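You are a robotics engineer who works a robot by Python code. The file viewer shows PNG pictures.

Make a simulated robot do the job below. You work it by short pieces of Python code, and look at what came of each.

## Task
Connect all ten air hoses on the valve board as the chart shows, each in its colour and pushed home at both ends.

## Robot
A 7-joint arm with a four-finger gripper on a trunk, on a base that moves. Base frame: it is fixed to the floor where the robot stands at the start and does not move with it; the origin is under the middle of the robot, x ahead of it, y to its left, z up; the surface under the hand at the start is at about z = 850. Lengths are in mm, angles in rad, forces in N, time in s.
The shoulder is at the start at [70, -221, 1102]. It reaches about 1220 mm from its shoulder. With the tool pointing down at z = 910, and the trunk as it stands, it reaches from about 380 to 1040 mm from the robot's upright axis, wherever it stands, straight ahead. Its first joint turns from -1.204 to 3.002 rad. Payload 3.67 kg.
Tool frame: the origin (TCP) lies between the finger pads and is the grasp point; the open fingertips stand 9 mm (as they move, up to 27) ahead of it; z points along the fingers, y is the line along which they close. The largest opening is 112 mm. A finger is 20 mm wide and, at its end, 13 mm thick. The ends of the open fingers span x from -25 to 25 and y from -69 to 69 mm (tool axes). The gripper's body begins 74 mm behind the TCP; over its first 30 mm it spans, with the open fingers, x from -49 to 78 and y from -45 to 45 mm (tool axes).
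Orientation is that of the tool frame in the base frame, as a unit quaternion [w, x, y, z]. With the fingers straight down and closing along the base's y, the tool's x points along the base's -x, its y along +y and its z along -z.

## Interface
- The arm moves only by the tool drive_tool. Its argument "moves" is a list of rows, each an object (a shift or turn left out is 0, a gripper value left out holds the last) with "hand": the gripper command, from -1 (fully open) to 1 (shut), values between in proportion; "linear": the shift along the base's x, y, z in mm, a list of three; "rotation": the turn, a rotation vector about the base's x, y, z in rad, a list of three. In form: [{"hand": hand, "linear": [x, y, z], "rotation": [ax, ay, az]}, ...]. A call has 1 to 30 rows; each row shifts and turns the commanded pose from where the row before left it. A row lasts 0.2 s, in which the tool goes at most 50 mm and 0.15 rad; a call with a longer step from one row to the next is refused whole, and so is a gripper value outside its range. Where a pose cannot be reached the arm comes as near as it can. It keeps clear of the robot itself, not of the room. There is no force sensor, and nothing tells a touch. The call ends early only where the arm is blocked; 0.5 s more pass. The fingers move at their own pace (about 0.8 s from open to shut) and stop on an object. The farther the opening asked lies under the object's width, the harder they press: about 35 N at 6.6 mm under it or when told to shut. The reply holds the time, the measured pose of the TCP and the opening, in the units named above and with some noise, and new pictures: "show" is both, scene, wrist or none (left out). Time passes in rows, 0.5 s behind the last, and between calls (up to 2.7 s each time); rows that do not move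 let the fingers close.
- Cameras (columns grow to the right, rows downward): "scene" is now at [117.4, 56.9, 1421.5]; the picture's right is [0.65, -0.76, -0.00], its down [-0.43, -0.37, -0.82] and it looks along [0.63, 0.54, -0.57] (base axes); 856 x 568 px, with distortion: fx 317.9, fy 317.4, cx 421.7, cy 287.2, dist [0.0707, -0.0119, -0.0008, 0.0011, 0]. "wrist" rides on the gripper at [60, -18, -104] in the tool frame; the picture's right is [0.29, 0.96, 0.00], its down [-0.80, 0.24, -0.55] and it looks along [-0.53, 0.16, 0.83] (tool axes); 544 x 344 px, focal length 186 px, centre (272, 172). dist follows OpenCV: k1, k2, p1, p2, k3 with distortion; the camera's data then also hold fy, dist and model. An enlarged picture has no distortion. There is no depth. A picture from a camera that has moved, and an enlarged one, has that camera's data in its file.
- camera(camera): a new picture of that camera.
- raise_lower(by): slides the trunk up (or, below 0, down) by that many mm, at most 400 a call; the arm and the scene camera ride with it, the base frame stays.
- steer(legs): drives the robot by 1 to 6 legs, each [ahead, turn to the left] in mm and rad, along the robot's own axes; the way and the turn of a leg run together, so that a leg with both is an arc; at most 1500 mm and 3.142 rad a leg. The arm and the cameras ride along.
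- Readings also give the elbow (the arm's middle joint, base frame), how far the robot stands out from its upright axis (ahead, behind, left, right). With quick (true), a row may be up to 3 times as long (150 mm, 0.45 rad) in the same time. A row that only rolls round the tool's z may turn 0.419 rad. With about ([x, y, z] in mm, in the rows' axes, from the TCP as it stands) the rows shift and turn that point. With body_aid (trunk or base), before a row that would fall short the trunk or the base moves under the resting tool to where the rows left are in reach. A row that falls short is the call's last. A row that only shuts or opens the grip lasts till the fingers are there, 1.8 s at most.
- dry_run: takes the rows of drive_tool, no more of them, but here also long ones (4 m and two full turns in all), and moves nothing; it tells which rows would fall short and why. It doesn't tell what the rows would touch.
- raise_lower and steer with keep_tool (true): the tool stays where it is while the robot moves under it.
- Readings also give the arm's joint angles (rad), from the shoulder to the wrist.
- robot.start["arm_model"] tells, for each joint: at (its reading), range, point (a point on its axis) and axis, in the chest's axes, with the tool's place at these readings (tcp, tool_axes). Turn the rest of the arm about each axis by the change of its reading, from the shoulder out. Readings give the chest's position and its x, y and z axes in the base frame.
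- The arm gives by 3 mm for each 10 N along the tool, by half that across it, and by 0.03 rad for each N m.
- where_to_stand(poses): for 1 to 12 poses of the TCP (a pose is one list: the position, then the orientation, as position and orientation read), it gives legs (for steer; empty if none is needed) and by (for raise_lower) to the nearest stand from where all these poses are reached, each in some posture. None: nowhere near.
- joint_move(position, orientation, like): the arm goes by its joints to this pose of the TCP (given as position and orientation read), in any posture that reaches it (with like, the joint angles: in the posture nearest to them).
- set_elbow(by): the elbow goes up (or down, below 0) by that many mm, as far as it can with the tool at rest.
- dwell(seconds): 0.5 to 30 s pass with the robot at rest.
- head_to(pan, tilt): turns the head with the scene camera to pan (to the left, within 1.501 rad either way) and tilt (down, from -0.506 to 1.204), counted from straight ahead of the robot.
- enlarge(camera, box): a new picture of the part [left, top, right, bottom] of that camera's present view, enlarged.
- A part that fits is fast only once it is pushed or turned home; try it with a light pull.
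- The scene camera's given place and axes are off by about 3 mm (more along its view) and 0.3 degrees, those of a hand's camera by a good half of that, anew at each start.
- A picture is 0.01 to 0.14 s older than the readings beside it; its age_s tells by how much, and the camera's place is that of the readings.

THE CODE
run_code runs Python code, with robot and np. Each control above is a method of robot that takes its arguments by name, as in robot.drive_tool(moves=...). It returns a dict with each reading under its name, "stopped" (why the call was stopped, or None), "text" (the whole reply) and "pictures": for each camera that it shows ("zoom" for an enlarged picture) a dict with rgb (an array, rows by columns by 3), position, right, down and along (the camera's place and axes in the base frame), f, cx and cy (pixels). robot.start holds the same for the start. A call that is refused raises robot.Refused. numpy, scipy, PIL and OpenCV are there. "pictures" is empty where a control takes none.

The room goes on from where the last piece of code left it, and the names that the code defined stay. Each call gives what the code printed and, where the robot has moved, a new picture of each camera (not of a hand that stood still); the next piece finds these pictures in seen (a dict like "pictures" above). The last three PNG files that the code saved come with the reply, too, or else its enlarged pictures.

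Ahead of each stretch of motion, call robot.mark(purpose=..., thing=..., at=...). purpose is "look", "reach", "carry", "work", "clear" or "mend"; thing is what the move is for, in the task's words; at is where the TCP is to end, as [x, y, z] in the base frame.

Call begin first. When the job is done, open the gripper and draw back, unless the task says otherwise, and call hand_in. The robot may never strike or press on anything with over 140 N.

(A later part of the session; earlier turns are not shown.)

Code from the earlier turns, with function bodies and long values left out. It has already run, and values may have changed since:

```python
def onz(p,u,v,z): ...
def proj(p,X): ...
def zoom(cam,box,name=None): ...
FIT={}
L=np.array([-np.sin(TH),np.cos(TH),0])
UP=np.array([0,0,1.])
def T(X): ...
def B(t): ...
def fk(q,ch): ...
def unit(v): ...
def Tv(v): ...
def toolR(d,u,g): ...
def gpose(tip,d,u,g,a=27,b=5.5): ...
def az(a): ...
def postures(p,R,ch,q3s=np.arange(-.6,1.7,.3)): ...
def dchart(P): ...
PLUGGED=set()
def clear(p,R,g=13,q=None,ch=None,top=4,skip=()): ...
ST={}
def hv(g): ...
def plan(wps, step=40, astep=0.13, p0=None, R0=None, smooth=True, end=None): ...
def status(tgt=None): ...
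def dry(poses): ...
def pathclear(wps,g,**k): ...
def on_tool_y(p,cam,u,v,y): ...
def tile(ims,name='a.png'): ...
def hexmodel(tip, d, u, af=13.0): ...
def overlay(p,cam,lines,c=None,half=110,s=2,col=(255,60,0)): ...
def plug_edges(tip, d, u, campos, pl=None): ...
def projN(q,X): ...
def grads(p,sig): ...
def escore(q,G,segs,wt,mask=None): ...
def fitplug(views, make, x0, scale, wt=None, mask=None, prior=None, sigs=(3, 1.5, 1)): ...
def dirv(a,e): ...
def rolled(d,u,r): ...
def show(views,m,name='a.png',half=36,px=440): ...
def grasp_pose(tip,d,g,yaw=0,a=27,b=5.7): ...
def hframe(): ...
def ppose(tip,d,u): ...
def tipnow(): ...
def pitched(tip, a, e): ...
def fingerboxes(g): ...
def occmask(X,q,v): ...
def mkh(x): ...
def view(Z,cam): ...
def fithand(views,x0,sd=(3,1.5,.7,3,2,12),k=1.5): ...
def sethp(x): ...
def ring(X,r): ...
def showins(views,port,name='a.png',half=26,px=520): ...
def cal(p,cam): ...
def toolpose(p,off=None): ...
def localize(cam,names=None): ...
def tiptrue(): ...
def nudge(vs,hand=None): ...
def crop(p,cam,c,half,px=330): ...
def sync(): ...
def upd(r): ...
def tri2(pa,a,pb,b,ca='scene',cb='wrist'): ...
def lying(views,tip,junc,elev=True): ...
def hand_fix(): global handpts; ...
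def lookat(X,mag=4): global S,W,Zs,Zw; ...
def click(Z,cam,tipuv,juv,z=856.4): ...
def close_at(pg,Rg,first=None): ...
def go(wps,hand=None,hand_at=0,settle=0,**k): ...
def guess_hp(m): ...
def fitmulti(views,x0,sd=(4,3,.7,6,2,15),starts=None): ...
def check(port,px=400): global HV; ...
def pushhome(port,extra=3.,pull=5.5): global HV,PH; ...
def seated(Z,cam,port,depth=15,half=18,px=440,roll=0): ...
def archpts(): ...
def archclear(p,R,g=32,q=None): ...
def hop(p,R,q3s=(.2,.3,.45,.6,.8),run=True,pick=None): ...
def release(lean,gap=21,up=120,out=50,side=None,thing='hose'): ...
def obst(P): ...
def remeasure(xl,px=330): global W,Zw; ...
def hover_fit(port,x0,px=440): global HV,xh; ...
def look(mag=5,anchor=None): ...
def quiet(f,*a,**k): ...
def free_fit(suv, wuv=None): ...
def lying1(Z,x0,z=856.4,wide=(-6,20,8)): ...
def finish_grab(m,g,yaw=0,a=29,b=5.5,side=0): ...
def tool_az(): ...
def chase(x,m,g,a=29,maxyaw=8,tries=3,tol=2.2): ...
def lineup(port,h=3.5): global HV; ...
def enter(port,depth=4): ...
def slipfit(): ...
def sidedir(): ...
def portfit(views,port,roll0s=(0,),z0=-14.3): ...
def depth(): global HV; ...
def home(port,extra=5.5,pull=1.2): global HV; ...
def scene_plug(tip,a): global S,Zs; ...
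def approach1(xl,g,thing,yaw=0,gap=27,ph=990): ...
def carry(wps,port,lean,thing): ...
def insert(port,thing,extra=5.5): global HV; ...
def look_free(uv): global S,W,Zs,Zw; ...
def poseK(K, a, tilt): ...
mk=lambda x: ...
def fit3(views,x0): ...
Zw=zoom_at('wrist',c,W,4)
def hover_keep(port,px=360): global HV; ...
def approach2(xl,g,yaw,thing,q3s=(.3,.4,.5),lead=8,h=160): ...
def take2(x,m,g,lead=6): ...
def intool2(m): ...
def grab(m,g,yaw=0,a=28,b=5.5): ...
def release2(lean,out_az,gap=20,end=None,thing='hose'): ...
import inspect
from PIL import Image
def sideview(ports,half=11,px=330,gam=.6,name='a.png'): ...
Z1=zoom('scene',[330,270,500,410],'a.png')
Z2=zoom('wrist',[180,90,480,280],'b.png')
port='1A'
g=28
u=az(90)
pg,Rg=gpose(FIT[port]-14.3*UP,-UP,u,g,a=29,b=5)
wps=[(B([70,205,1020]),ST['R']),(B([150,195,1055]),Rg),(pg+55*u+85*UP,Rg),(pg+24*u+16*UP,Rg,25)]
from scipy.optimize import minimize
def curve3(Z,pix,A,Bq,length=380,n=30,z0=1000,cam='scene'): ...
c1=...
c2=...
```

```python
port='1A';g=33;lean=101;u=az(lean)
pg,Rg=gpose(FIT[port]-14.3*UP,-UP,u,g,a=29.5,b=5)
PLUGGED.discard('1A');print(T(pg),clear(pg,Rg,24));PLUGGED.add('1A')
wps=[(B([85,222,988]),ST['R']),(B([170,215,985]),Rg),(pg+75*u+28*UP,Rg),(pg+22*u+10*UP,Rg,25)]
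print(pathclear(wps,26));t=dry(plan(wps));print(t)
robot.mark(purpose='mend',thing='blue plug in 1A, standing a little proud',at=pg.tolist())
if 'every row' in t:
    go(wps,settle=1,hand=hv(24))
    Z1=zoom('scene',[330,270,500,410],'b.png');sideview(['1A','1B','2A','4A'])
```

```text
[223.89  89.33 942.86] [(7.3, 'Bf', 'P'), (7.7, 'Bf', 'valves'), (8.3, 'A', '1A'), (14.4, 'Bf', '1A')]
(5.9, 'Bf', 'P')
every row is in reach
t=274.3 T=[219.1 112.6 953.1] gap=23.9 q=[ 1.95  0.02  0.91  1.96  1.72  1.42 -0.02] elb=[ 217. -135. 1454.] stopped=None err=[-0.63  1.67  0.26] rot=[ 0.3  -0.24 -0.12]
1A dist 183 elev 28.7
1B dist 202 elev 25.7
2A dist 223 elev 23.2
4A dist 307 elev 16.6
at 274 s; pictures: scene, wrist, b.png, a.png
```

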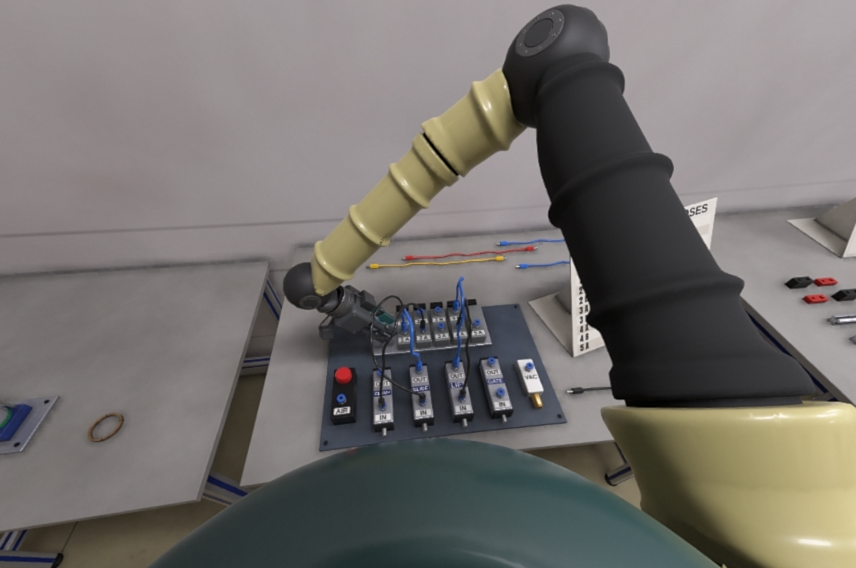

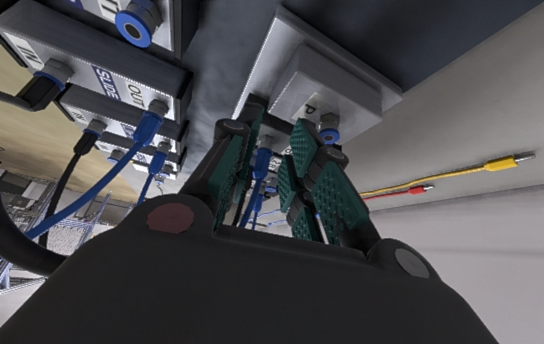

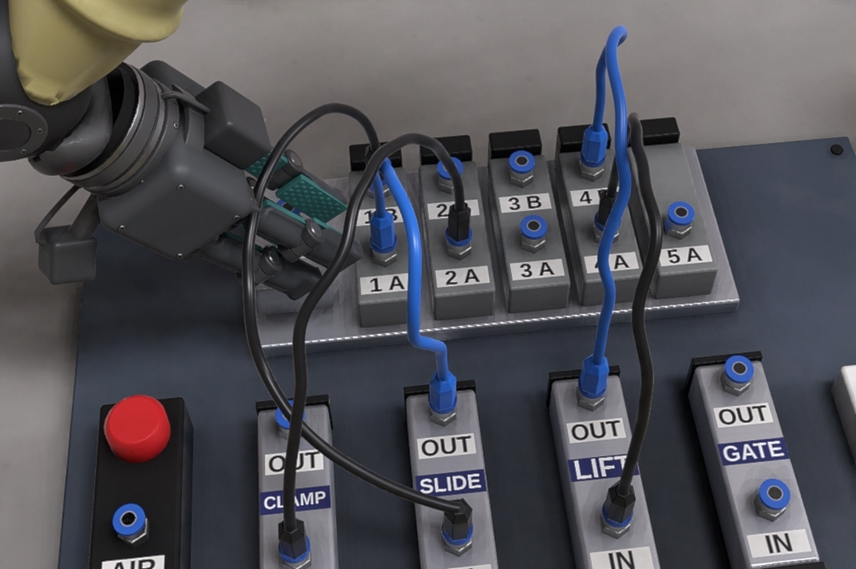

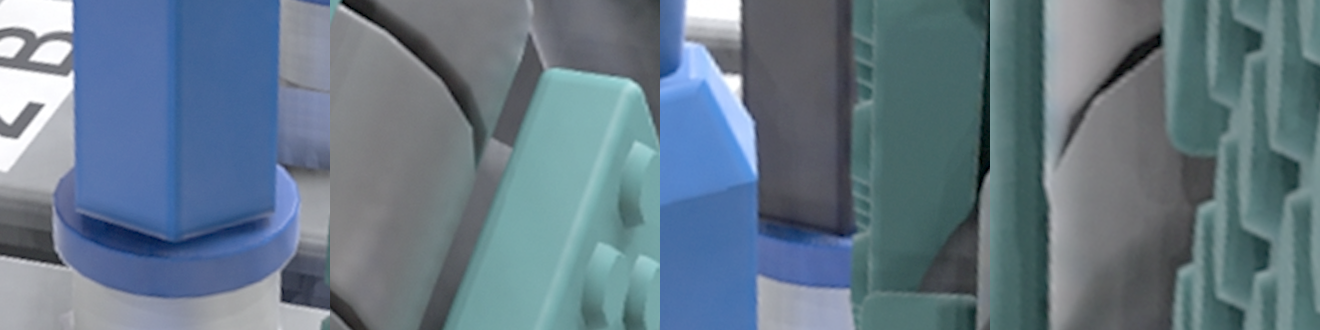

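```python
sethp([29.5,5,0,g,0,0]);HV=look(5,port);e=FIT[port]-14.3*UP-tiptrue()[0];print(Tv(e),Zw['off'])
r=robot.drive_tool(moves=[{'linear':(e*.65).tolist()},{'linear':(e*.35).tolist()},{'linear':[0,0,0]}]);upd(r)
HV=look(5,port);e=FIT[port]-14.3*UP-tiptrue()[0];print(Tv(e));sideview(['1A'],name='b.png');showins(HV,port)
```

```text
[  4.92 -23.37 -10.14] [-0.12 -0.01  0.    0.03 -0.47  0.05]
[-0.62  0.05 -0.92]
1A dist 158 elev 30.2
at 275 s; pictures: scene, wrist, b.png, a.png
```

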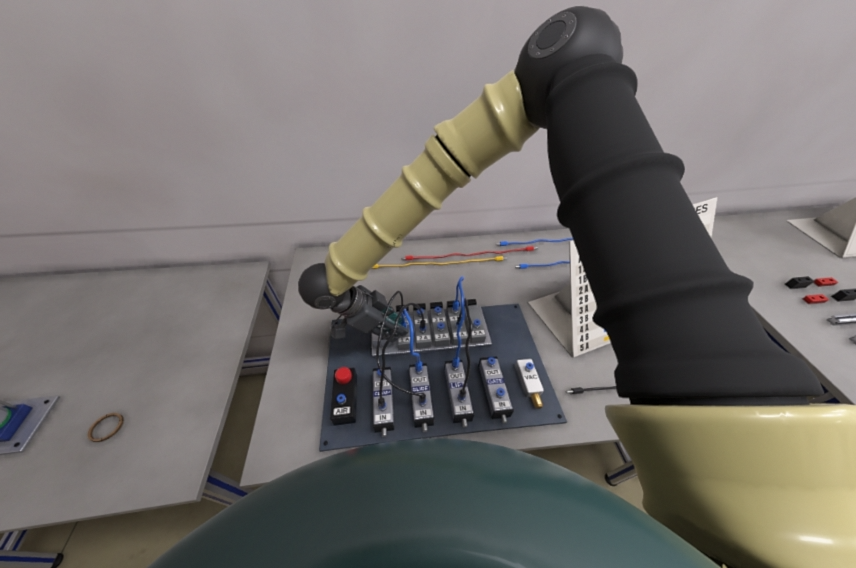

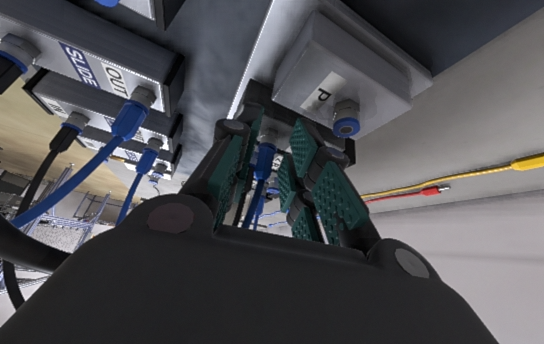

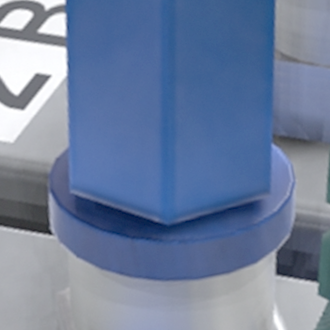

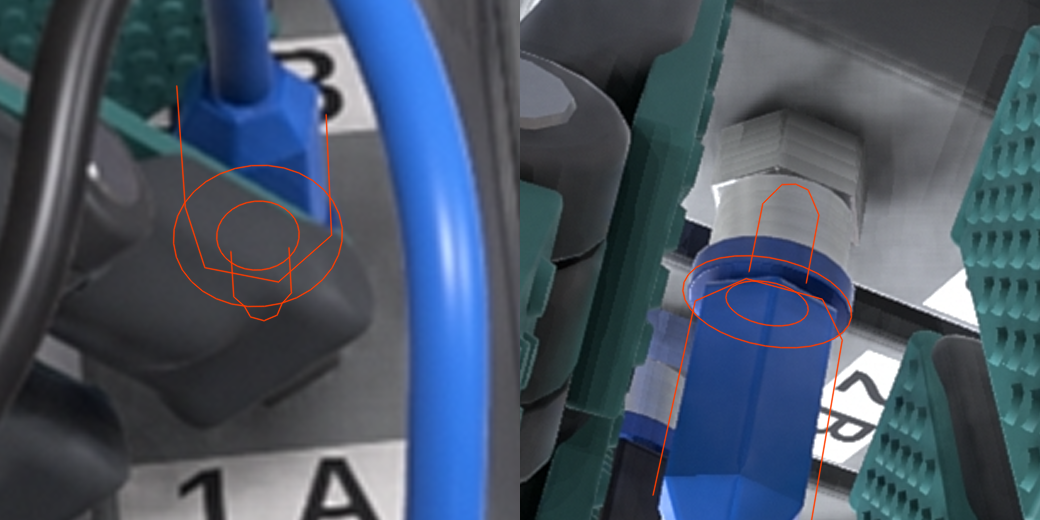

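```python
r=robot.drive_tool(moves=[{'hand':1}]);upd(r);status()
sideview(['1A'],name='c1.png');sdv=sidedir()
quiet(nudge,[3.6*(sdv*.7-UP)]*2+[0*UP]);sideview(['1A'],name='c2.png');HV=look(6,port);print(Tv(tiptrue()[0]-FIT[port]))
tile([Image.open('c1.png').convert('RGB'),Image.open('c2.png').convert('RGB')])
```

```text
t=275.9 T=[224.9  88.9 944.8] gap=13.3 q=[ 1.95  0.06  0.88  1.98  1.69  1.4  -0.03] elb=[ 216. -152. 1450.] stopped=None
1A dist 158 elev 30.3
1A dist 158 elev 28.7
[  0.33  -0.05 -14.57]
at 277 s; pictures: scene, wrist, c1.png, c2.png, a.png
```

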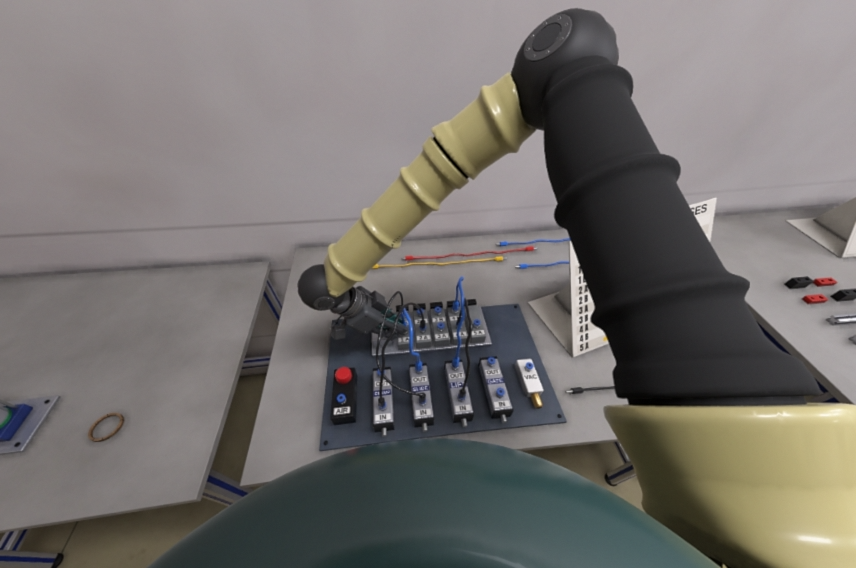

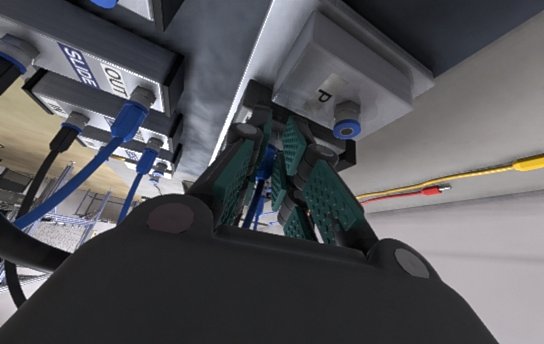

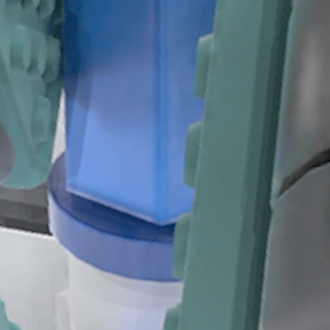

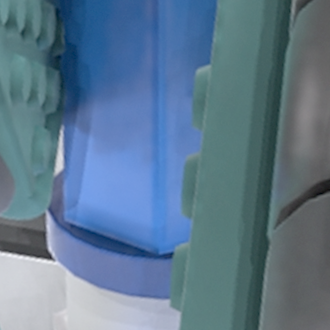

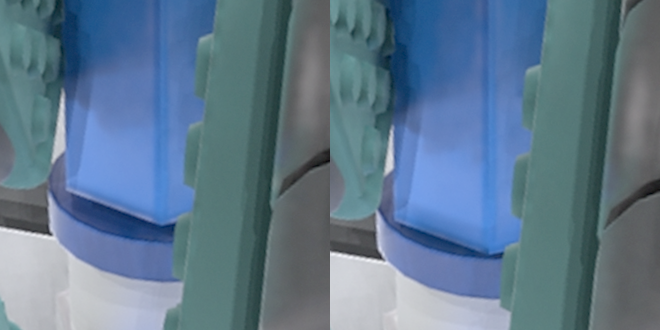

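```python
robot.mark(purpose='clear',thing='blue plug in 1A',at=(ST['p']+110*u+50*UP).tolist())
mv=[{'linear':(5.6*UP-7.2*.7*sdv).tolist()},{'hand':hv(22)},{'linear':(16*u+12*UP).tolist()}]
r=robot.drive_tool(moves=mv);upd(r);sideview(['1A'],name='c1.png')
r=robot.drive_tool(moves=[{'linear':(40*u+14*UP).tolist(),'hand':hv(27)},{'linear':(46*u+12*UP).tolist()},{'linear':(40*u+20*UP).tolist()}]);upd(r);status()
Z1=zoom('scene',[330,270,500,410],'b.png');sideview(['1A','1B','2A','4A','4B'],px=260);
```

```text
1A dist 177 elev 30.3
t=279.2 T=[198.1 231.2 998.2] gap=27.2 q=[ 1.96 -0.14  1.03  1.81  1.86  1.51 -0.02] elb=[ 202.  -47. 1460.] stopped=None
1A dist 310 elev 25.4
1B dist 325 elev 24.1
2A dist 351 elev 22.2
4A dist 436 elev 17.7
4B dist 446 elev 17.3
at 280 s; pictures: scene, wrist, c1.png, b.png, a.png
```

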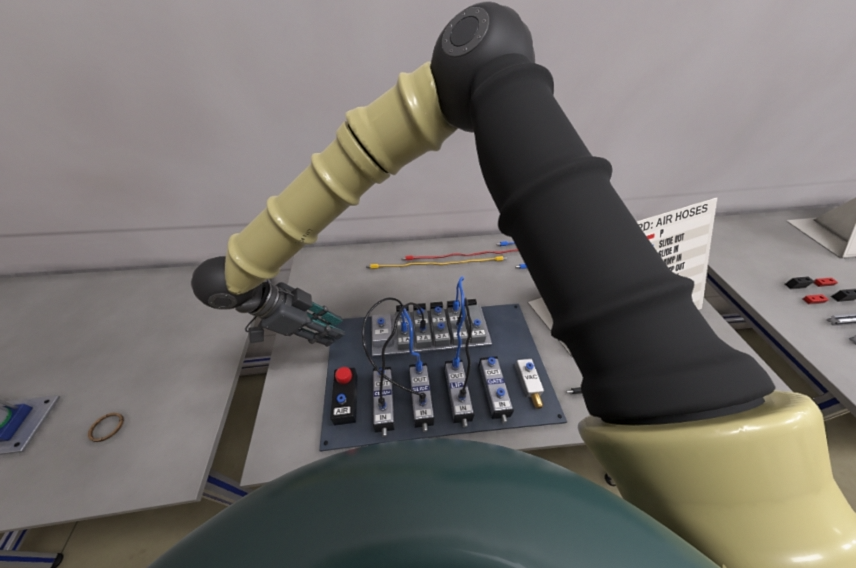

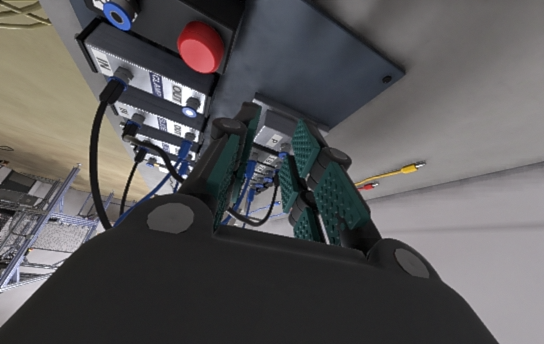

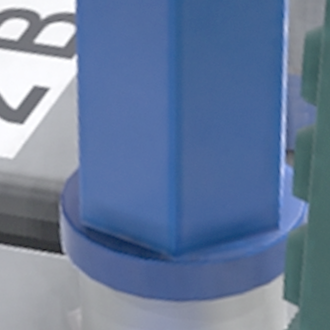

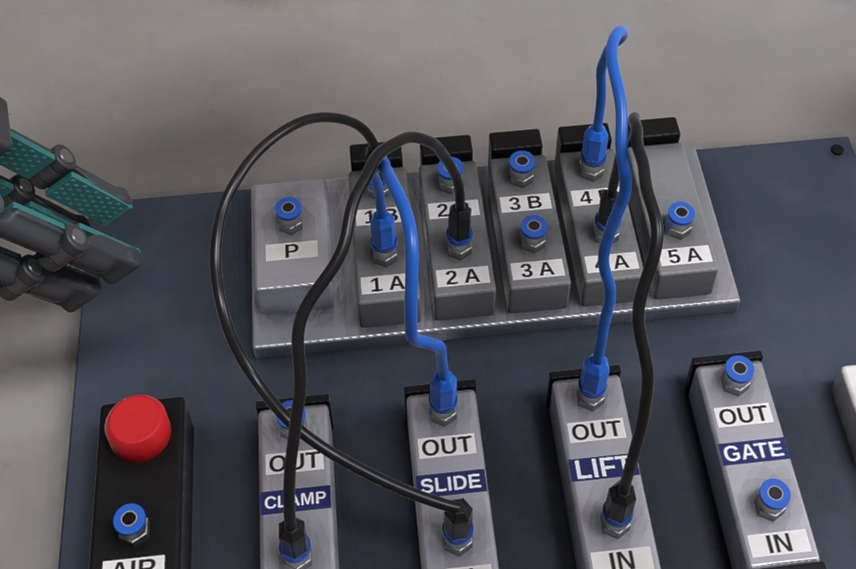

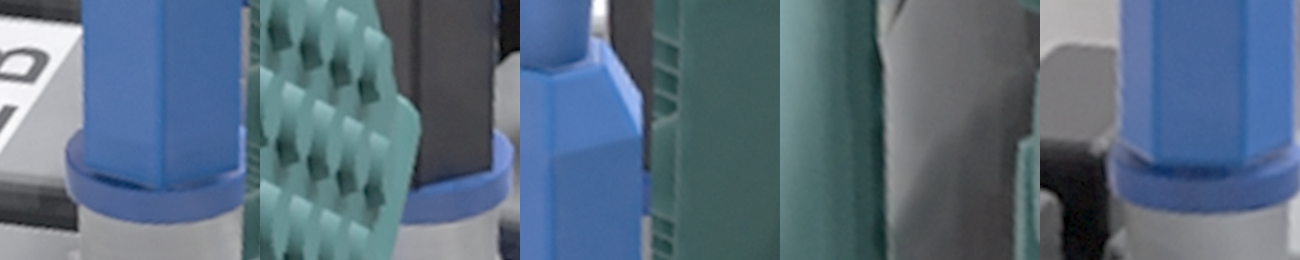

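```python
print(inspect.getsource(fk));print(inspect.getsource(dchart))
for nm,xl_ in dict(b3=(468,-309,90),b4=(581,-277,90)).items():
  for g in (22,):
    pg,Rg=grasp_pose(B([xl_[0],xl_[1],856.5]),az(xl_[2]),g,0,a=28.5,b=5.3)
    for dz in (0,100,200):
        ch=ST['ch']+dz*UP;res=[]
        for q,m_,e in postures(pg,Rg,ch,np.arange(-.6,1.3,.15)):
            if q[4]>0:
                c=[x for x in clear(pg,Rg,27,q,ch,top=400) if x[1] in('forearm','wrist')][0];res.append((min(c[0],m_*200),q.round(2).tolist(),round(m_,2),c,e.round().tolist()))
        res.sort(key=lambda t:-t[0]);print(nm,g,dz,res[:2])
print(robot.start['text'])
```

```text
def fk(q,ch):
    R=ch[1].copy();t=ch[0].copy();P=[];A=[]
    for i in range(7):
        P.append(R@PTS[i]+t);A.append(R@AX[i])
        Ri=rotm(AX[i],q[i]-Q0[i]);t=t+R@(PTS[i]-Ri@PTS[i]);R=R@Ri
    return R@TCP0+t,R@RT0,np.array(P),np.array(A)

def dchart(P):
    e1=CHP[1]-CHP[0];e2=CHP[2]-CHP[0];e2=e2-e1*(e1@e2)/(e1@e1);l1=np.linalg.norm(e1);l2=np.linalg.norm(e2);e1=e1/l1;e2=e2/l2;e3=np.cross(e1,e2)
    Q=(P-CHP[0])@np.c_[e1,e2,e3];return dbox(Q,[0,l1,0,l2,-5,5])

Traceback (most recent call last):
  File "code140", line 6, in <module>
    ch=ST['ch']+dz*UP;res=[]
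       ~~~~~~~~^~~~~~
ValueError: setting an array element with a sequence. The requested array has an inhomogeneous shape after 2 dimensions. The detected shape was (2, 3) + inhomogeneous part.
at 280 s; pictures: none, as the robot has not moved
```

```python
for nm,xl_ in dict(b3=(468,-309,90),b4=(581,-277,90)).items():
  for g in (22,30):
    pg,Rg=grasp_pose(B([xl_[0],xl_[1],856.5]),az(xl_[2]),g,0,a=28.5,b=5.3)
    for dz in (0,100,200):
        ch=(ST['ch'][0]+dz*UP,ST['ch'][1]);res=[]
        for q,m_,e in postures(pg,Rg,ch,np.arange(-.6,1.3,.15)):
            if q[4]>0:
                c=[x for x in clear(pg,Rg,27,q,ch,top=400) if x[1] in('forearm',)][0];res.append((min(c[0],m_*200),q.round(2).tolist(),round(m_,2),c,e.round().tolist()))
        res.sort(key=lambda t:-t[0]);print(nm,g,dz,res[:1])
print(robot.start['text']);print(ST['ch'])
```

```text
b3 22 0 [(-45.5, [1.63, 0.21, -0.6, 1.03, 1.48, -1.86, 0.47], np.float64(0.15), (-45.5, 'forearm', 'chart'), [227.0, -280.0, 1278.0])]
b3 22 100 [(-50.2, [1.42, 0.23, -0.6, 0.82, 1.58, -1.84, 0.5], np.float64(0.16), (-50.2, 'forearm', 'chart'), [213.0, -293.0, 1278.0])]
b3 22 200 [(-51.0, [1.15, 0.54, 0.6, 0.41, 0.55, -1.58, 0.75], np.float64(0.38), (-51.0, 'forearm', 'chart'), [126.0, -399.0, 1266.0])]
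b3 30 0 [(-25.0, [1.69, 0.18, -0.6, 1.11, 1.4, -1.73, 0.45], np.float64(0.28), (-25.0, 'forearm', 'chart'), [231.0, -264.0, 1312.0])]
b3 30 100 [(-26.4, [1.5, 0.2, -0.6, 0.94, 1.49, -1.71, 0.46], np.float64(0.29), (-26.4, 'forearm', 'chart'), [225.0, -273.0, 1316.0])]
b3 30 200 [(-38.6, [1.3, 0.29, -0.45, 0.65, 1.45, -1.64, 0.54], np.float64(0.37), (-38.6, 'forearm', 'chart'), [190.0, -313.0, 1318.0])]
b4 22 0 [(-55.7, [1.4, 0.55, 0.75, 0.48, 0.35, -1.58, 1.02], np.float64(0.43), (-55.7, 'forearm', 'chart'), [167.0, -400.0, 1178.0])]
b4 22 100 []
b4 22 200 []
b4 30 0 [(-17.4, [1.56, 0.29, -0.3, 0.63, 1.22, -1.64, 0.79], np.float64(0.37), (-17.4, 'forearm', 'chart'), [216.0, -313.0, 1243.0])]
b4 30 100 []
b4 30 200 []
time: 0.0
position: [703.8, 1.4, 1020.6]
orientation: [0.0, -0.001, 1.0, 0.001]
finger_gap: 112.0
joint angles: [2.169, 0.428, 1.079, 1.78, 2.075, 1.279, -2.0]
elbow: [483.2, -409.3, 1362.0]
trunk travel left (down, up): [-550.0, 290.0]
robot x, y, heading: [3.8, -1.4, 0.002]
stands out: [763.0, 280.0, 300.0, 497.0]
chest position: [0.1, -0.1, 1102.9]
chest axes: [[1.0, 0.0, -0.0002], [0.0, 1.0, 0.0003], [0.0002, -0.0003, 1.0]]
head pan, tilt: [0.707, 0.604]
(array([ -33.1,  657.3, 1281.1]), array([[ 0.92, -0.4 ,  0.  ],
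       [ 0.4 ,  0.92, -0.  ],
       [-0.  ,  0.  ,  1.  ]]))
at 280 s; pictures: none, as the robot has not moved
```

```python
Z1=zoom('scene',[470,215,650,365],'a.png');q=cal(Z1,'scene')
im=Image.open('a.png').convert('RGB');from PIL import ImageDraw
d=ImageDraw.Draw(im)
for n in range(300,651,50):
    P=[tuple(proj(q,B([n,l,850]))) for l in range(-450,-99,50)];d.line(P,fill=(255,255,0),width=1);d.text(P[-1],str(n),fill=(255,0,0))
for l in range(-450,-99,50):
    P=[tuple(proj(q,B([n,l,850]))) for n in range(300,651,50)];d.line(P,fill=(255,255,0),width=1);d.text(P[-1],str(l),fill=(255,0,0))
im.save('b.png')
```

```text
at 280 s; pictures: a.png, b.png
```

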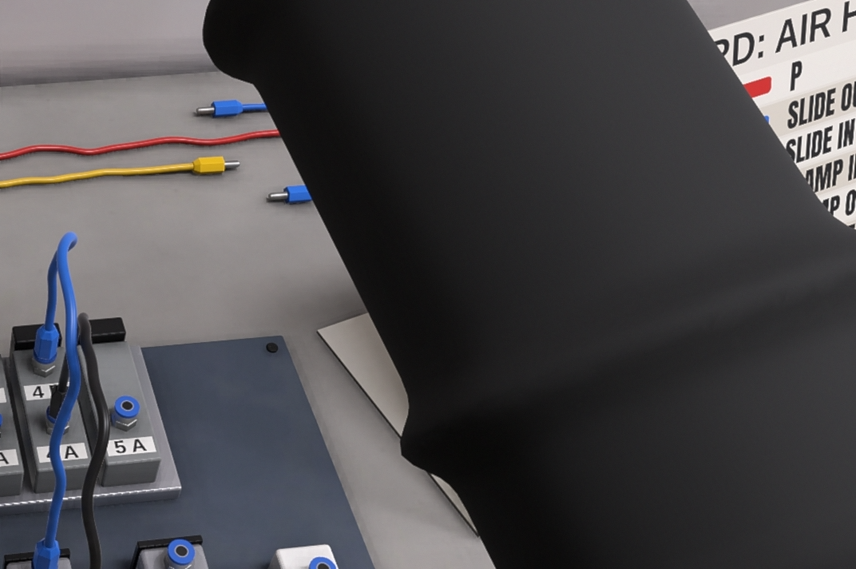

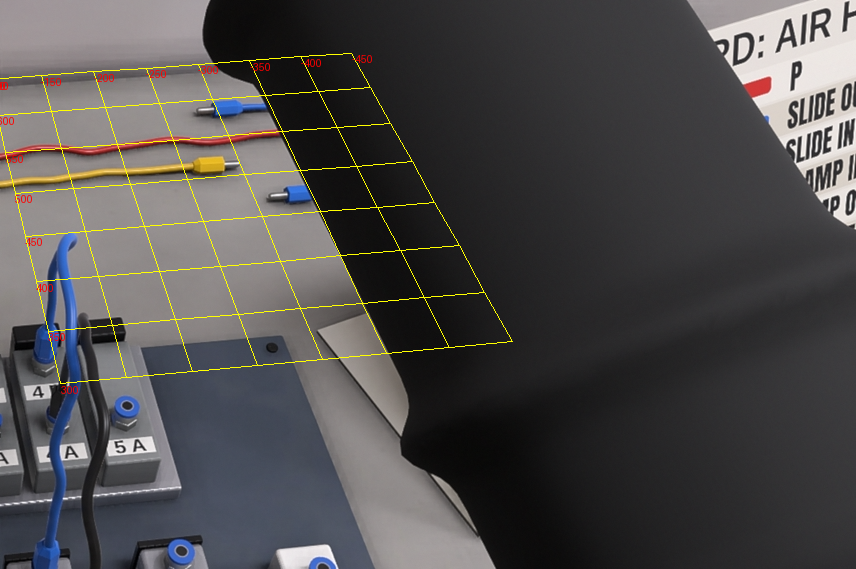

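```python
port='4B';g=19;lean=-35;u=az(lean)
pg,Rg=gpose(FIT[port]-14.3*UP,-UP,u,g,a=30,b=5)
PLUGGED.discard(port);print(T(pg),clear(pg,Rg,24));PLUGGED.add(port)
Rl=lambda a,g_:toolR(-UP,az(a),g_)
wps=[(B([320,250,1040]),Rl(75,27)),(B([410,110,1040]),Rl(30,20)),(B([400,-70,1000]),Rl(-18,19)),(pg+60*u+22*UP,Rg),(pg+24*u+8*UP,Rg,25)]
ps=plan(wps);print(pathclear(wps,26),len(ps),[archclear(p,R,26) for p,R in ps]);t=dry(ps);print(t)
robot.mark(purpose='reach',thing='blue plug in 4B, standing a little proud',at=pg.tolist())
if 'every row' in t:
    go(wps,settle=1,hand=hv(24))
    sideview(['4B','4A','2A','1B'])
```

```text
[301.38 -93.76 951.65] [(8.1, 'Bf', 'sol'), (12.0, 'A', '4B'), (17.9, 'A', 'sol'), (18.1, 'Bf', '4B')]
(14.1, 'A', '4B') 20 [142, 148, 158, 159, 143, 130, 121, 116, 114, 112, 101, 97, 99, 102, 89, 84, 67, 57, 44, 23]
every row is in reach
t=284.2 T=[ 321.6 -114.   961.2] gap=24.2 q=[2.03 0.66 0.7  1.84 2.22 0.99 1.31] elb=[ 114. -449. 1446.] stopped=None err=[ 0.6  -6.46  1.53] rot=[ 0.02 -0.16 -0.07]
4B dist 188 elev 39.5
4A dist 225 elev 32.2
2A dist 269 elev 26.5
1B dist 272 elev 26.1
at 284 s; pictures: scene, wrist, a.png
```

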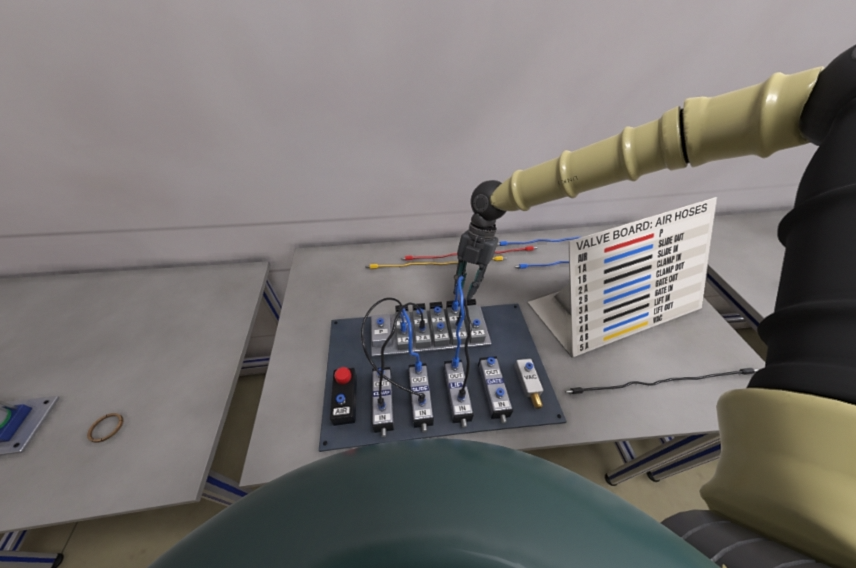

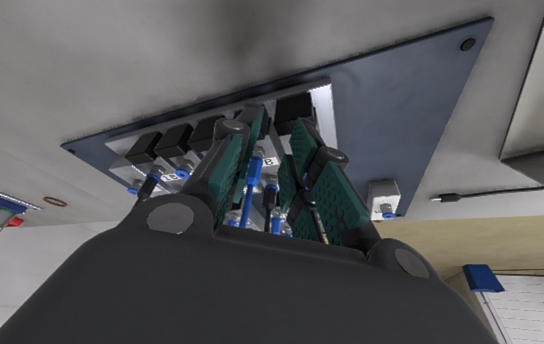

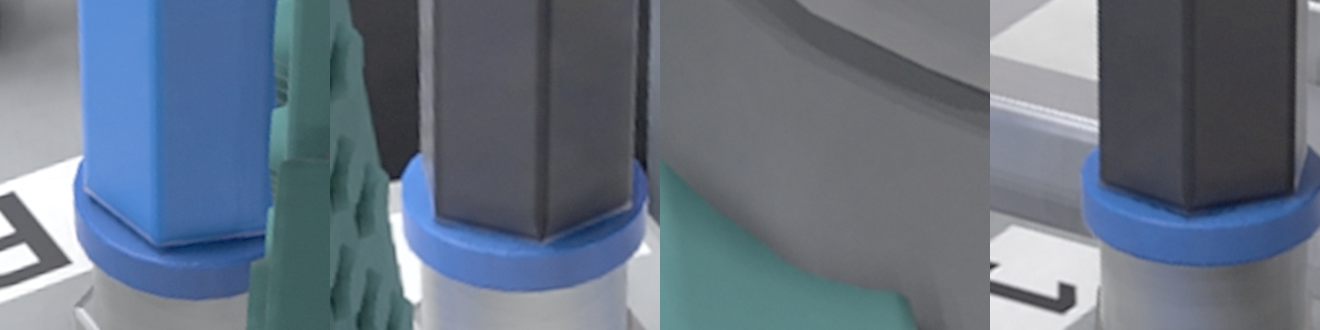

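```python
def repush_in(port,g,a=30):
    global HV
    sethp([a,5,0,g,0,0]);HV=look(5,port);e=FIT[port]-14.5*UP-tiptrue()[0];print(Tv(e))
    w=ST['R'][:,1];lat=w*(e@w)
    r=robot.drive_tool(moves=[{'linear':(lat+(e-lat)*.45).tolist()},{'linear':((e-lat)*.55).tolist()},{'linear':[0,0,0]}]);upd(r)
    HV=look(5,port);e=FIT[port]-14.5*UP-tiptrue()[0];print('left',Tv(e));return e
def repush_go(port,e,push=7.2):
    global HV,sdv
    r=robot.drive_tool(moves=([{'linear':e.tolist()}] if np.linalg.norm(e)>1.3 else [])+[{'hand':1}]);upd(r);status()
    sideview([port],name='c1.png');sdv=sidedir()
    quiet(nudge,[push/2*(sdv*.7-UP)]*2+[0*UP]);sideview([port],name='c2.png');HV=look(6,port);print(Tv(tiptrue()[0]-FIT[port]))
    tile([Image.open('c1.png').convert('RGB'),Image.open('c2.png').convert('RGB')])
robot.mark(purpose='work',thing='blue plug in 4B, push fully home',at=pg.tolist())
e=repush_in(port,g)
if np.linalg.norm(e)<3: repush_go(port,e,7.6)
```

```text
[-20.66  21.19  -9.45]
left [ 0.25 -0.93 -0.16]
t=285.7 T=[300.4 -92.2 951.5] gap=14.7 q=[2.03 0.64 0.7  1.89 2.2  0.94 1.37] elb=[ 121. -443. 1448.] stopped=None
4B dist 160 elev 43.4
4B dist 159 elev 42.7
[ -0.87   0.89 -15.58]
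at 287 s; pictures: scene, wrist, c1.png, c2.png, a.png
```

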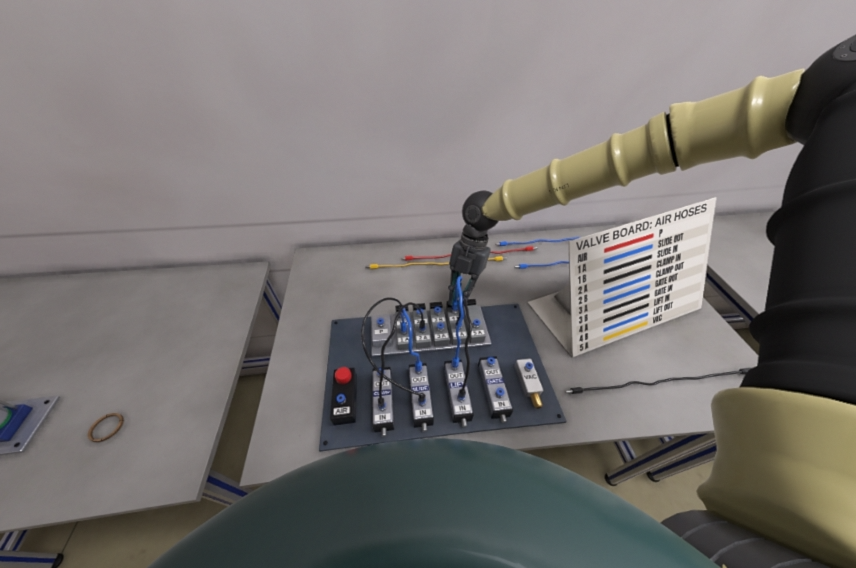

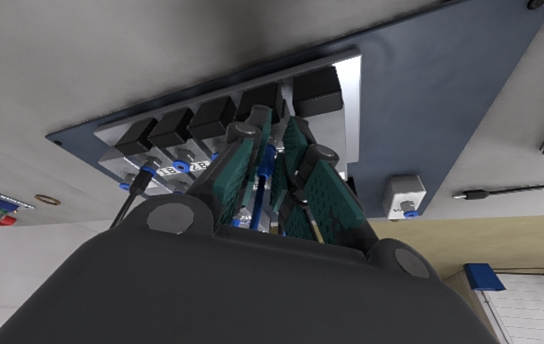

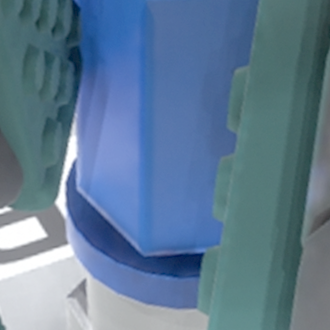

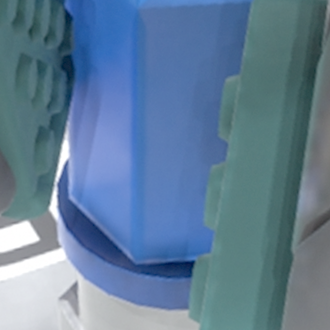

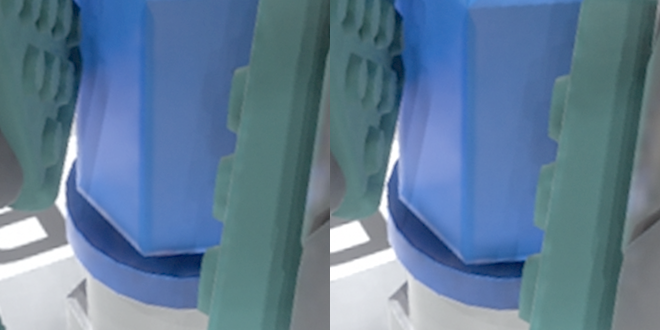

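```python
robot.mark(purpose='clear',thing='blue plug in 4B',at=(ST['p']+70*u+50*UP).tolist())
mv=[{'linear':(6.3*UP-7.6*.7*sdv).tolist()},{'hand':hv(23)},{'linear':(16*u+12*UP).tolist()},{'linear':(40*u+25*UP).tolist(),'hand':hv(30)}]
r=robot.drive_tool(moves=mv);upd(r);status();sideview(['4B','4A'])
xl=scene_plug((468,-309),90)
for g in (55,65,75):
    pg,Rg=grasp_pose(B([xl[0],xl[1],856.5]),az(xl[2]),g,0,a=32,b=5.3);print(g,T(pg),clear(pg,Rg,30))
    for q,m_,e in postures(pg,Rg,ST['ch'],(.2,.4,.6,.8)):
        if q[4]>0: print('   ',q.round(2),round(m_,2),[x for x in clear(pg,Rg,30,q,ST['ch'],top=400) if x[1]=='forearm'][0],archclear(pg,Rg,30,q))
```

```text
t=288.0 T=[ 346.  -123.9  989.8] gap=30.2 q=[2.05 0.66 0.73 1.79 2.25 1.06 1.27] elb=[ 112. -453. 1451.] stopped=None
4B dist 227 elev 40.8
4A dist 263 elev 34.4
scene plug (array([ 467.9 , -309.26,   89.67]), np.float64(79.04409257202474))
55 [ 467.75 -335.87  887.08] [(-0.3, 'A', 'foot'), (0.6, 'A', 'table'), (13.8, 'Bf', 'foot'), (17.8, 'Bf', 'table')]
    [ 1.97  0.61  0.2   1.32  0.17 -0.9   0.99] 1.0 (1.0, 'forearm', 'chart') 283
    [ 1.92  0.73  0.4   1.32  3.04  0.89 -1.98] -0.18 (-9.1, 'forearm', 'chart') 283
    [ 1.85  0.83  0.6   1.32  2.81  0.92 -1.83] 0.06 (-20.5, 'forearm', 'chart') 283
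    [ 1.75  0.9   0.8   1.32  2.61  0.96 -1.72] 0.25 (-31.6, 'forearm', 'chart') 283
65 [ 467.78 -329.72  885.6 ] [(-0.3, 'A', 'foot'), (0.6, 'A', 'table'), (9.3, 'Bf', 'foot'), (13.3, 'Bf', 'table')]
    [ 2.01  0.58  0.2   1.38  3.11  0.77 -1.97] -0.25 (20.3, 'forearm', 'chart') 268
    [ 1.96  0.7   0.4   1.38  2.81  0.8  -1.77] 0.06 (9.9, 'forearm', 'chart') 268
    [ 1.88  0.81  0.6   1.38  2.56  0.85 -1.62] 0.3 (-1.0, 'forearm', 'chart') 268
    [ 1.79  0.88  0.8   1.38  2.37  0.92 -1.51] 0.49 (-13.1, 'forearm', 'chart') 268
75 [ 467.82 -323.92  883.07] [(-0.3, 'A', 'foot'), (0.5, 'A', 'table'), (4.3, 'Bf', 'foot'), (8.3, 'Bf', 'table')]
    [ 2.03  0.53  0.2   1.44  2.87  0.69 -1.74] -0.01 (36.9, 'forearm', 'chart') 247
    [ 1.98  0.66  0.4   1.44  2.55  0.75 -1.53] 0.31 (26.2, 'forearm', 'chart') 247
    [ 1.91  0.77  0.6   1.44  2.32  0.84 -1.39] 0.55 (14.1, 'forearm', 'chart') 247
    [ 1.81  0.85  0.8   1.44  2.14  0.93 -1.3 ] 0.73 (1.2, 'forearm', 'chart') 247
at 288 s; pictures: scene, wrist, a.png, b.png
```

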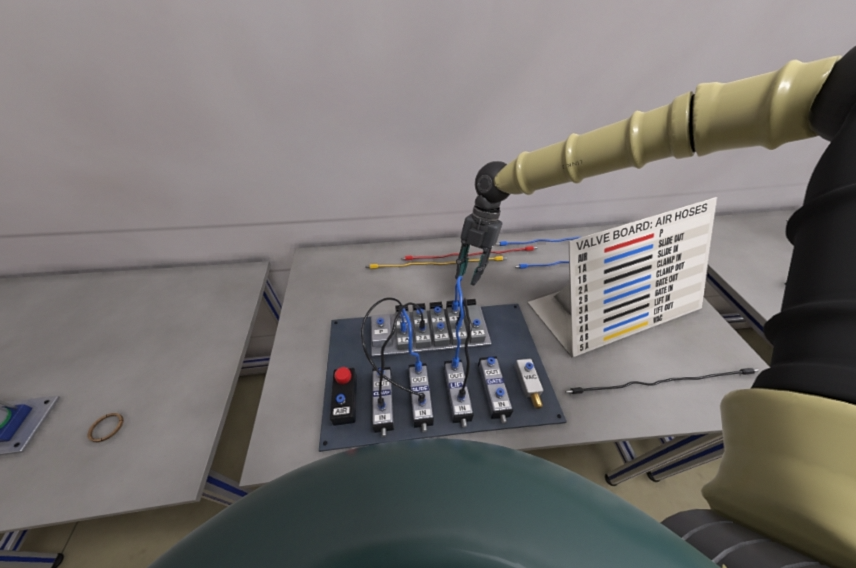

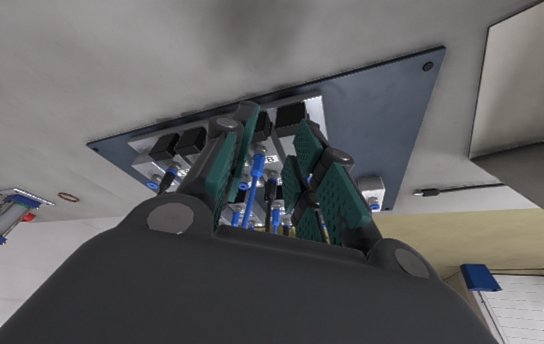

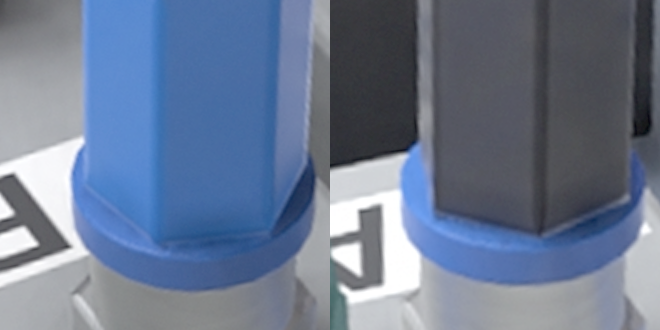

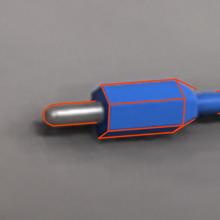

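```python
def steep(tip,a_,g,back=17,zc=851.6):
    R=toolR(az(a_),UP,g);c=B([tip[0],tip[1],zc])-back*az(a_);return c-R@np.array([25,0,26.3]),R
for tp in (xl,(581,-277,90)):
  for g in (92,105,115):
    pg,Rg=steep(tp,tp[2],g);print(g,T(pg),clear(pg,Rg,30,skip=('foot',),top=2))
    for q,m_,e in postures(pg,Rg,ST['ch'],(.2,.4,.6,.8)):
        if q[4]>0: print('   ',q.round(2),round(m_,2),[x for x in clear(pg,Rg,30,q,ST['ch'],top=400) if x[1]=='forearm'][0],archclear(pg,Rg,30,q))
print('low grip on left plug at n=440')
for tp in ((440,160,90),(440,190,90)):
    pg,Rg=grasp_pose(B([tp[0],tp[1],856.5]),az(90),19,0,a=29,b=5.3);print(T(pg),clear(pg,Rg,27))
    for q,m_,e in postures(pg,Rg,ST['ch'],(0,.2,.4,.6,.8)):
        print('   ',q.round(2),round(m_,2),archclear(pg,Rg,30,q))
```

```text
92 [ 467.66 -350.33  878.76] [(0.9, 'Bf', 'table'), (2.0, 'A', 'table')]
    [ 2.04  0.48  0.2   1.47  2.42  0.67 -1.32] 0.45 (48.5, 'forearm', 'chart') 240
    [ 1.99  0.62  0.4   1.47  2.14  0.79 -1.17] 0.72 (37.7, 'forearm', 'chart') 240
    [ 1.92  0.73  0.6   1.47  1.94  0.92 -1.08] 0.92 (24.0, 'forearm', 'chart') 240
    [ 1.82  0.82  0.8   1.47  1.8   1.03 -1.04] 0.98 (10.5, 'forearm', 'chart') 240
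105 [ 467.7  -343.6   883.47] [(0.9, 'Bf', 'table'), (8.7, 'A', 'table')]
    [ 2.04  0.4   0.2   1.51  2.12  0.73 -1.  ] 0.74 (62.0, 'forearm', 'chart') 218
    [ 1.99  0.54  0.4   1.51  1.89  0.89 -0.91] 0.94 (48.9, 'forearm', 'chart') 218
    [ 1.91  0.66  0.6   1.51  1.72  1.03 -0.87] 0.98 (34.3, 'forearm', 'chart') 218
    [ 1.81  0.75  0.8   1.51  1.59  1.15 -0.85] 0.85 (19.9, 'forearm', 'chart') 218
115 [ 467.74 -337.8   886.  ] [(1.0, 'Bf', 'table'), (13.7, 'A', 'table')]
    [ 2.03  0.33  0.2   1.52  1.96  0.82 -0.82] 0.73 (69.0, 'forearm', 'chart') 200
    [ 1.98  0.48  0.4   1.52  1.75  0.99 -0.75] 0.88 (53.3, 'forearm', 'chart') 204
    [ 1.9   0.6   0.6   1.52  1.59  1.14 -0.74] 0.87 (38.7, 'forearm', 'chart') 204
    [ 1.8   0.7   0.8   1.52  1.46  1.27 -0.74] 0.74 (20.6, 'forearm', 'chart') 204
92 [ 581.   -318.07  878.76] [(0.9, 'Bf', 'table'), (2.0, 'A', 'table')]
    [ 1.89  0.31  0.2   1.1   2.7   0.83 -1.51] 0.16 (101.3, 'forearm', 'chart') 265
    [ 1.85  0.42  0.4   1.1   2.43  0.89 -1.38] 0.43 (87.1, 'forearm', 'chart') 274
    [ 1.8   0.51  0.6   1.1   2.2   0.97 -1.29] 0.66 (70.3, 'forearm', 'chart') 278
    [ 1.73  0.58  0.8   1.1   2.01  1.06 -1.23] 0.85 (52.4, 'forearm', 'chart') 281
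105 [ 581.   -311.34  883.47] [(0.9, 'Bf', 'table'), (8.7, 'A', 'table')]
    [ 1.9   0.25  0.2   1.13  2.41  0.85 -1.25] 0.45 (113.2, 'forearm', 'chart') 238
    [ 1.86  0.36  0.4   1.13  2.16  0.95 -1.14] 0.7 (97.5, 'forearm', 'chart') 244
    [ 1.8   0.45  0.6   1.13  1.96  1.05 -1.08] 0.85 (80.4, 'forearm', 'chart') 248
    [ 1.73  0.53  0.8   1.13  1.78  1.15 -1.04] 0.86 (60.1, 'forearm', 'chart') 250
115 [ 581.   -305.54  886.  ] [(1.0, 'Bf', 'table'), (13.7, 'A', 'table')]
    [ 1.88  0.19  0.2   1.14  2.23  0.92 -1.07] 0.6 (122.1, 'forearm', 'chart') 214
    [ 1.85  0.3   0.4   1.14  2.    1.03 -0.99] 0.71 (103.1, 'forearm', 'chart') 220
    [ 1.79  0.4   0.6   1.14  1.8   1.14 -0.95] 0.8 (82.3, 'forearm', 'chart') 223
    [ 1.72  0.48  0.8   1.14  1.63  1.25 -0.93] 0.76 (60.4, 'forearm', 'chart') 224
low grip on left plug at n=440
[440.   114.27 883.4 ] [(1.0, 'A', 'table'), (13.1, 'knuck', 'table'), (18.0, 'body', 'table'), (29.4, 'Bf', 'table')]
    [ 1.85 -0.1   0.    1.48 -1.61  1.26 -2.75] 0.25 56
    [ 1.85 -0.1   0.    1.48  1.53 -1.26  0.39] 0.3 56
    [ 1.84  0.07  0.2   1.48 -1.81  1.08 -2.72] 0.28 64
    [ 1.84  0.07  0.2   1.48  1.33 -1.08  0.42] 0.47 64
    [ 1.79  0.23  0.4   1.48 -2.03  0.91 -2.65] 0.35 69
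    [ 1.79  0.23  0.4   1.48  1.11 -0.91  0.49] 0.63 69
    [ 1.71  0.36  0.6   1.48 -2.28  0.77 -2.53] 0.47 73
    [ 1.71  0.36  0.6   1.48  0.87 -0.77  0.61] 0.76 73
    [ 1.62  0.47  0.8   1.48 -2.55  0.67 -2.36] 0.31 76
    [ 1.62  0.47  0.8   1.48  0.59 -0.67  0.78] 0.87 76
[440.   144.27 883.4 ] [(1.0, 'A', 'table'), (13.1, 'knuck', 'table'), (18.0, 'body', 'table'), (29.4, 'Bf', 'table')]
    [ 1.85 -0.15  0.    1.47 -1.56  1.25 -2.74] 0.25 54
    [ 1.85 -0.15  0.    1.47  1.58 -1.25  0.4 ] 0.25 54
    [ 1.84  0.02  0.2   1.47 -1.76  1.07 -2.73] 0.28 56
    [ 1.84  0.02  0.2   1.47  1.38 -1.07  0.42] 0.42 56
    [ 1.79  0.18  0.4   1.47 -1.98  0.9  -2.66] 0.34 59
    [ 1.79  0.18  0.4   1.47  1.17 -0.9   0.48] 0.58 59
    [ 1.71  0.31  0.6   1.47 -2.22  0.76 -2.55] 0.45 60
    [ 1.71  0.31  0.6   1.47  0.92 -0.76  0.59] 0.71 60
    [ 1.61  0.42  0.8   1.47 -2.51  0.65 -2.38] 0.36 61
    [ 1.61  0.42  0.8   1.47  0.64 -0.65  0.76] 0.82 61
at 288 s; pictures: none, as the robot has not moved
```

```python
pg,Rg=steep(xl,xl[2],105)
robot.mark(purpose='reach',thing='blue hose behind the chart, near plug',at=pg.tolist())
if hop(pg+70*UP+10*L,Rg,q3s=(.2,.25),pick=.2):
    go([(pg+14*UP,Rg,25)],settle=1)
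    print([x for x in clear(ST['p'],ST['R'],30,ST['q'],ST['ch'],top=400) if x[1]=='forearm'][0])
    x,m=remeasure(xl,330)
```

```text
hop to [ 2.16  0.39  0.2   1.56  2.16  0.8  -1.03] clear (43.1, 'A', 'sol') arch [49, 63, 78, 97, 117, 139, 167, 185, 197, 201, 213] [[345.0, -122.0, 990.0], [368.0, -154.0, 965.0], [391.0, -193.0, 948.0], [416.0, -236.0, 940.0], [441.0, -284.0, 941.0], [468.0, -334.0, 953.0]]
t=291.8 T=[ 469.7 -333.2  954. ] gap=30.2 q=[ 2.15  0.43  0.25  1.56  2.1   0.83 -1.  ] elb=[ 138. -363. 1510.] stopped=None err=[1.97 0.4  0.56] rot=[ 0.12 -0.2   0.05]
t=293.0 T=[ 467.4 -344.6  897.4] gap=30.2 q=[ 2.06  0.43  0.24  1.52  2.08  0.78 -0.99] elb=[ 160. -359. 1473.] stopped=None err=[-0.28 -0.95 -0.09] rot=[ 0.09  0.06 -0.16]
(65.5, 'forearm', 'chart')
lying [ 468.32 -312.21   89.89    0.93] 63.9
ahead 63.3 side 0.8 corner z 878.4
at 293 s; pictures: scene, wrist, a.png
```

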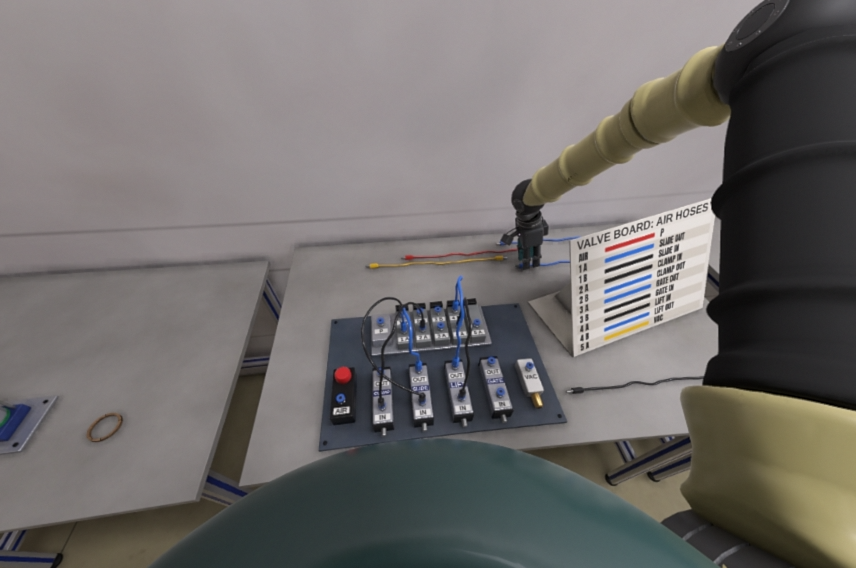

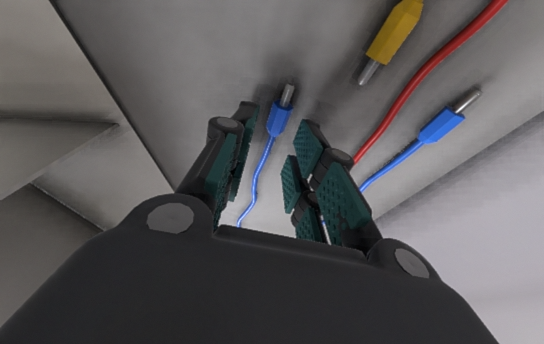

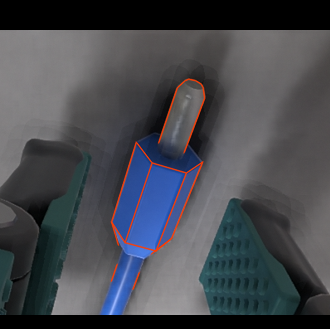

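```python
pg,Rg=steep(x,x[2],105,back=18,zc=851.8)
go([(pg,Rg,10)],settle=1)
r=robot.drive_tool(moves=[{'hand':1}]);upd(r);status()
if 13<ST['gap']<16:
    d1=B([442,-170,0])-B([x[0],x[1],0]);d2=B([442,170,0])-B([x[0],x[1],0]);p0=ST['p'].copy();R0=ST['R'].copy()
    wps=[(p0+10*UP+15*L,R0,15),(p0+d1+14*UP,R0,40),(p0+d2-45*L+12*UP,R0,45),(p0+d2+1*UP,R0,22)]
    robot.mark(purpose='carry',thing='blue hose, drawn out from behind the chart',at=wps[-1][0].tolist())
    ps=plan(wps);print([archclear(p,R,15) for p,R in ps[::2]]);t=dry(ps);print(t)
    if 'every row' in t: go(wps,settle=1)
```

```text
t=293.6 T=[ 468.8 -346.5  884.4] gap=30.2 q=[ 2.04  0.42  0.23  1.51  2.07  0.76 -0.98] elb=[ 167. -356. 1462.] stopped=None err=[0.53 1.08 0.77] rot=[-0.37  0.12  0.14]
t=294.4 T=[ 468.6 -346.8  884.1] gap=15.4 q=[ 2.04  0.43  0.23  1.51  2.07  0.76 -0.99] elb=[ 164. -359. 1463.] stopped=None
[213, 161, 124, 118, 122, 120, 126]
every row is in reach
t=297.8 T=[441.1 134.1 888.2] gap=15.4 q=[ 1.97 -0.16  0.52  1.4   2.27  0.92 -0.55] elb=[ 208.  -52. 1444.] stopped=None err=[-1.23 -1.33  3.08] rot=[ 0.27  0.09 -0.02]
at 298 s; pictures: scene, wrist
```

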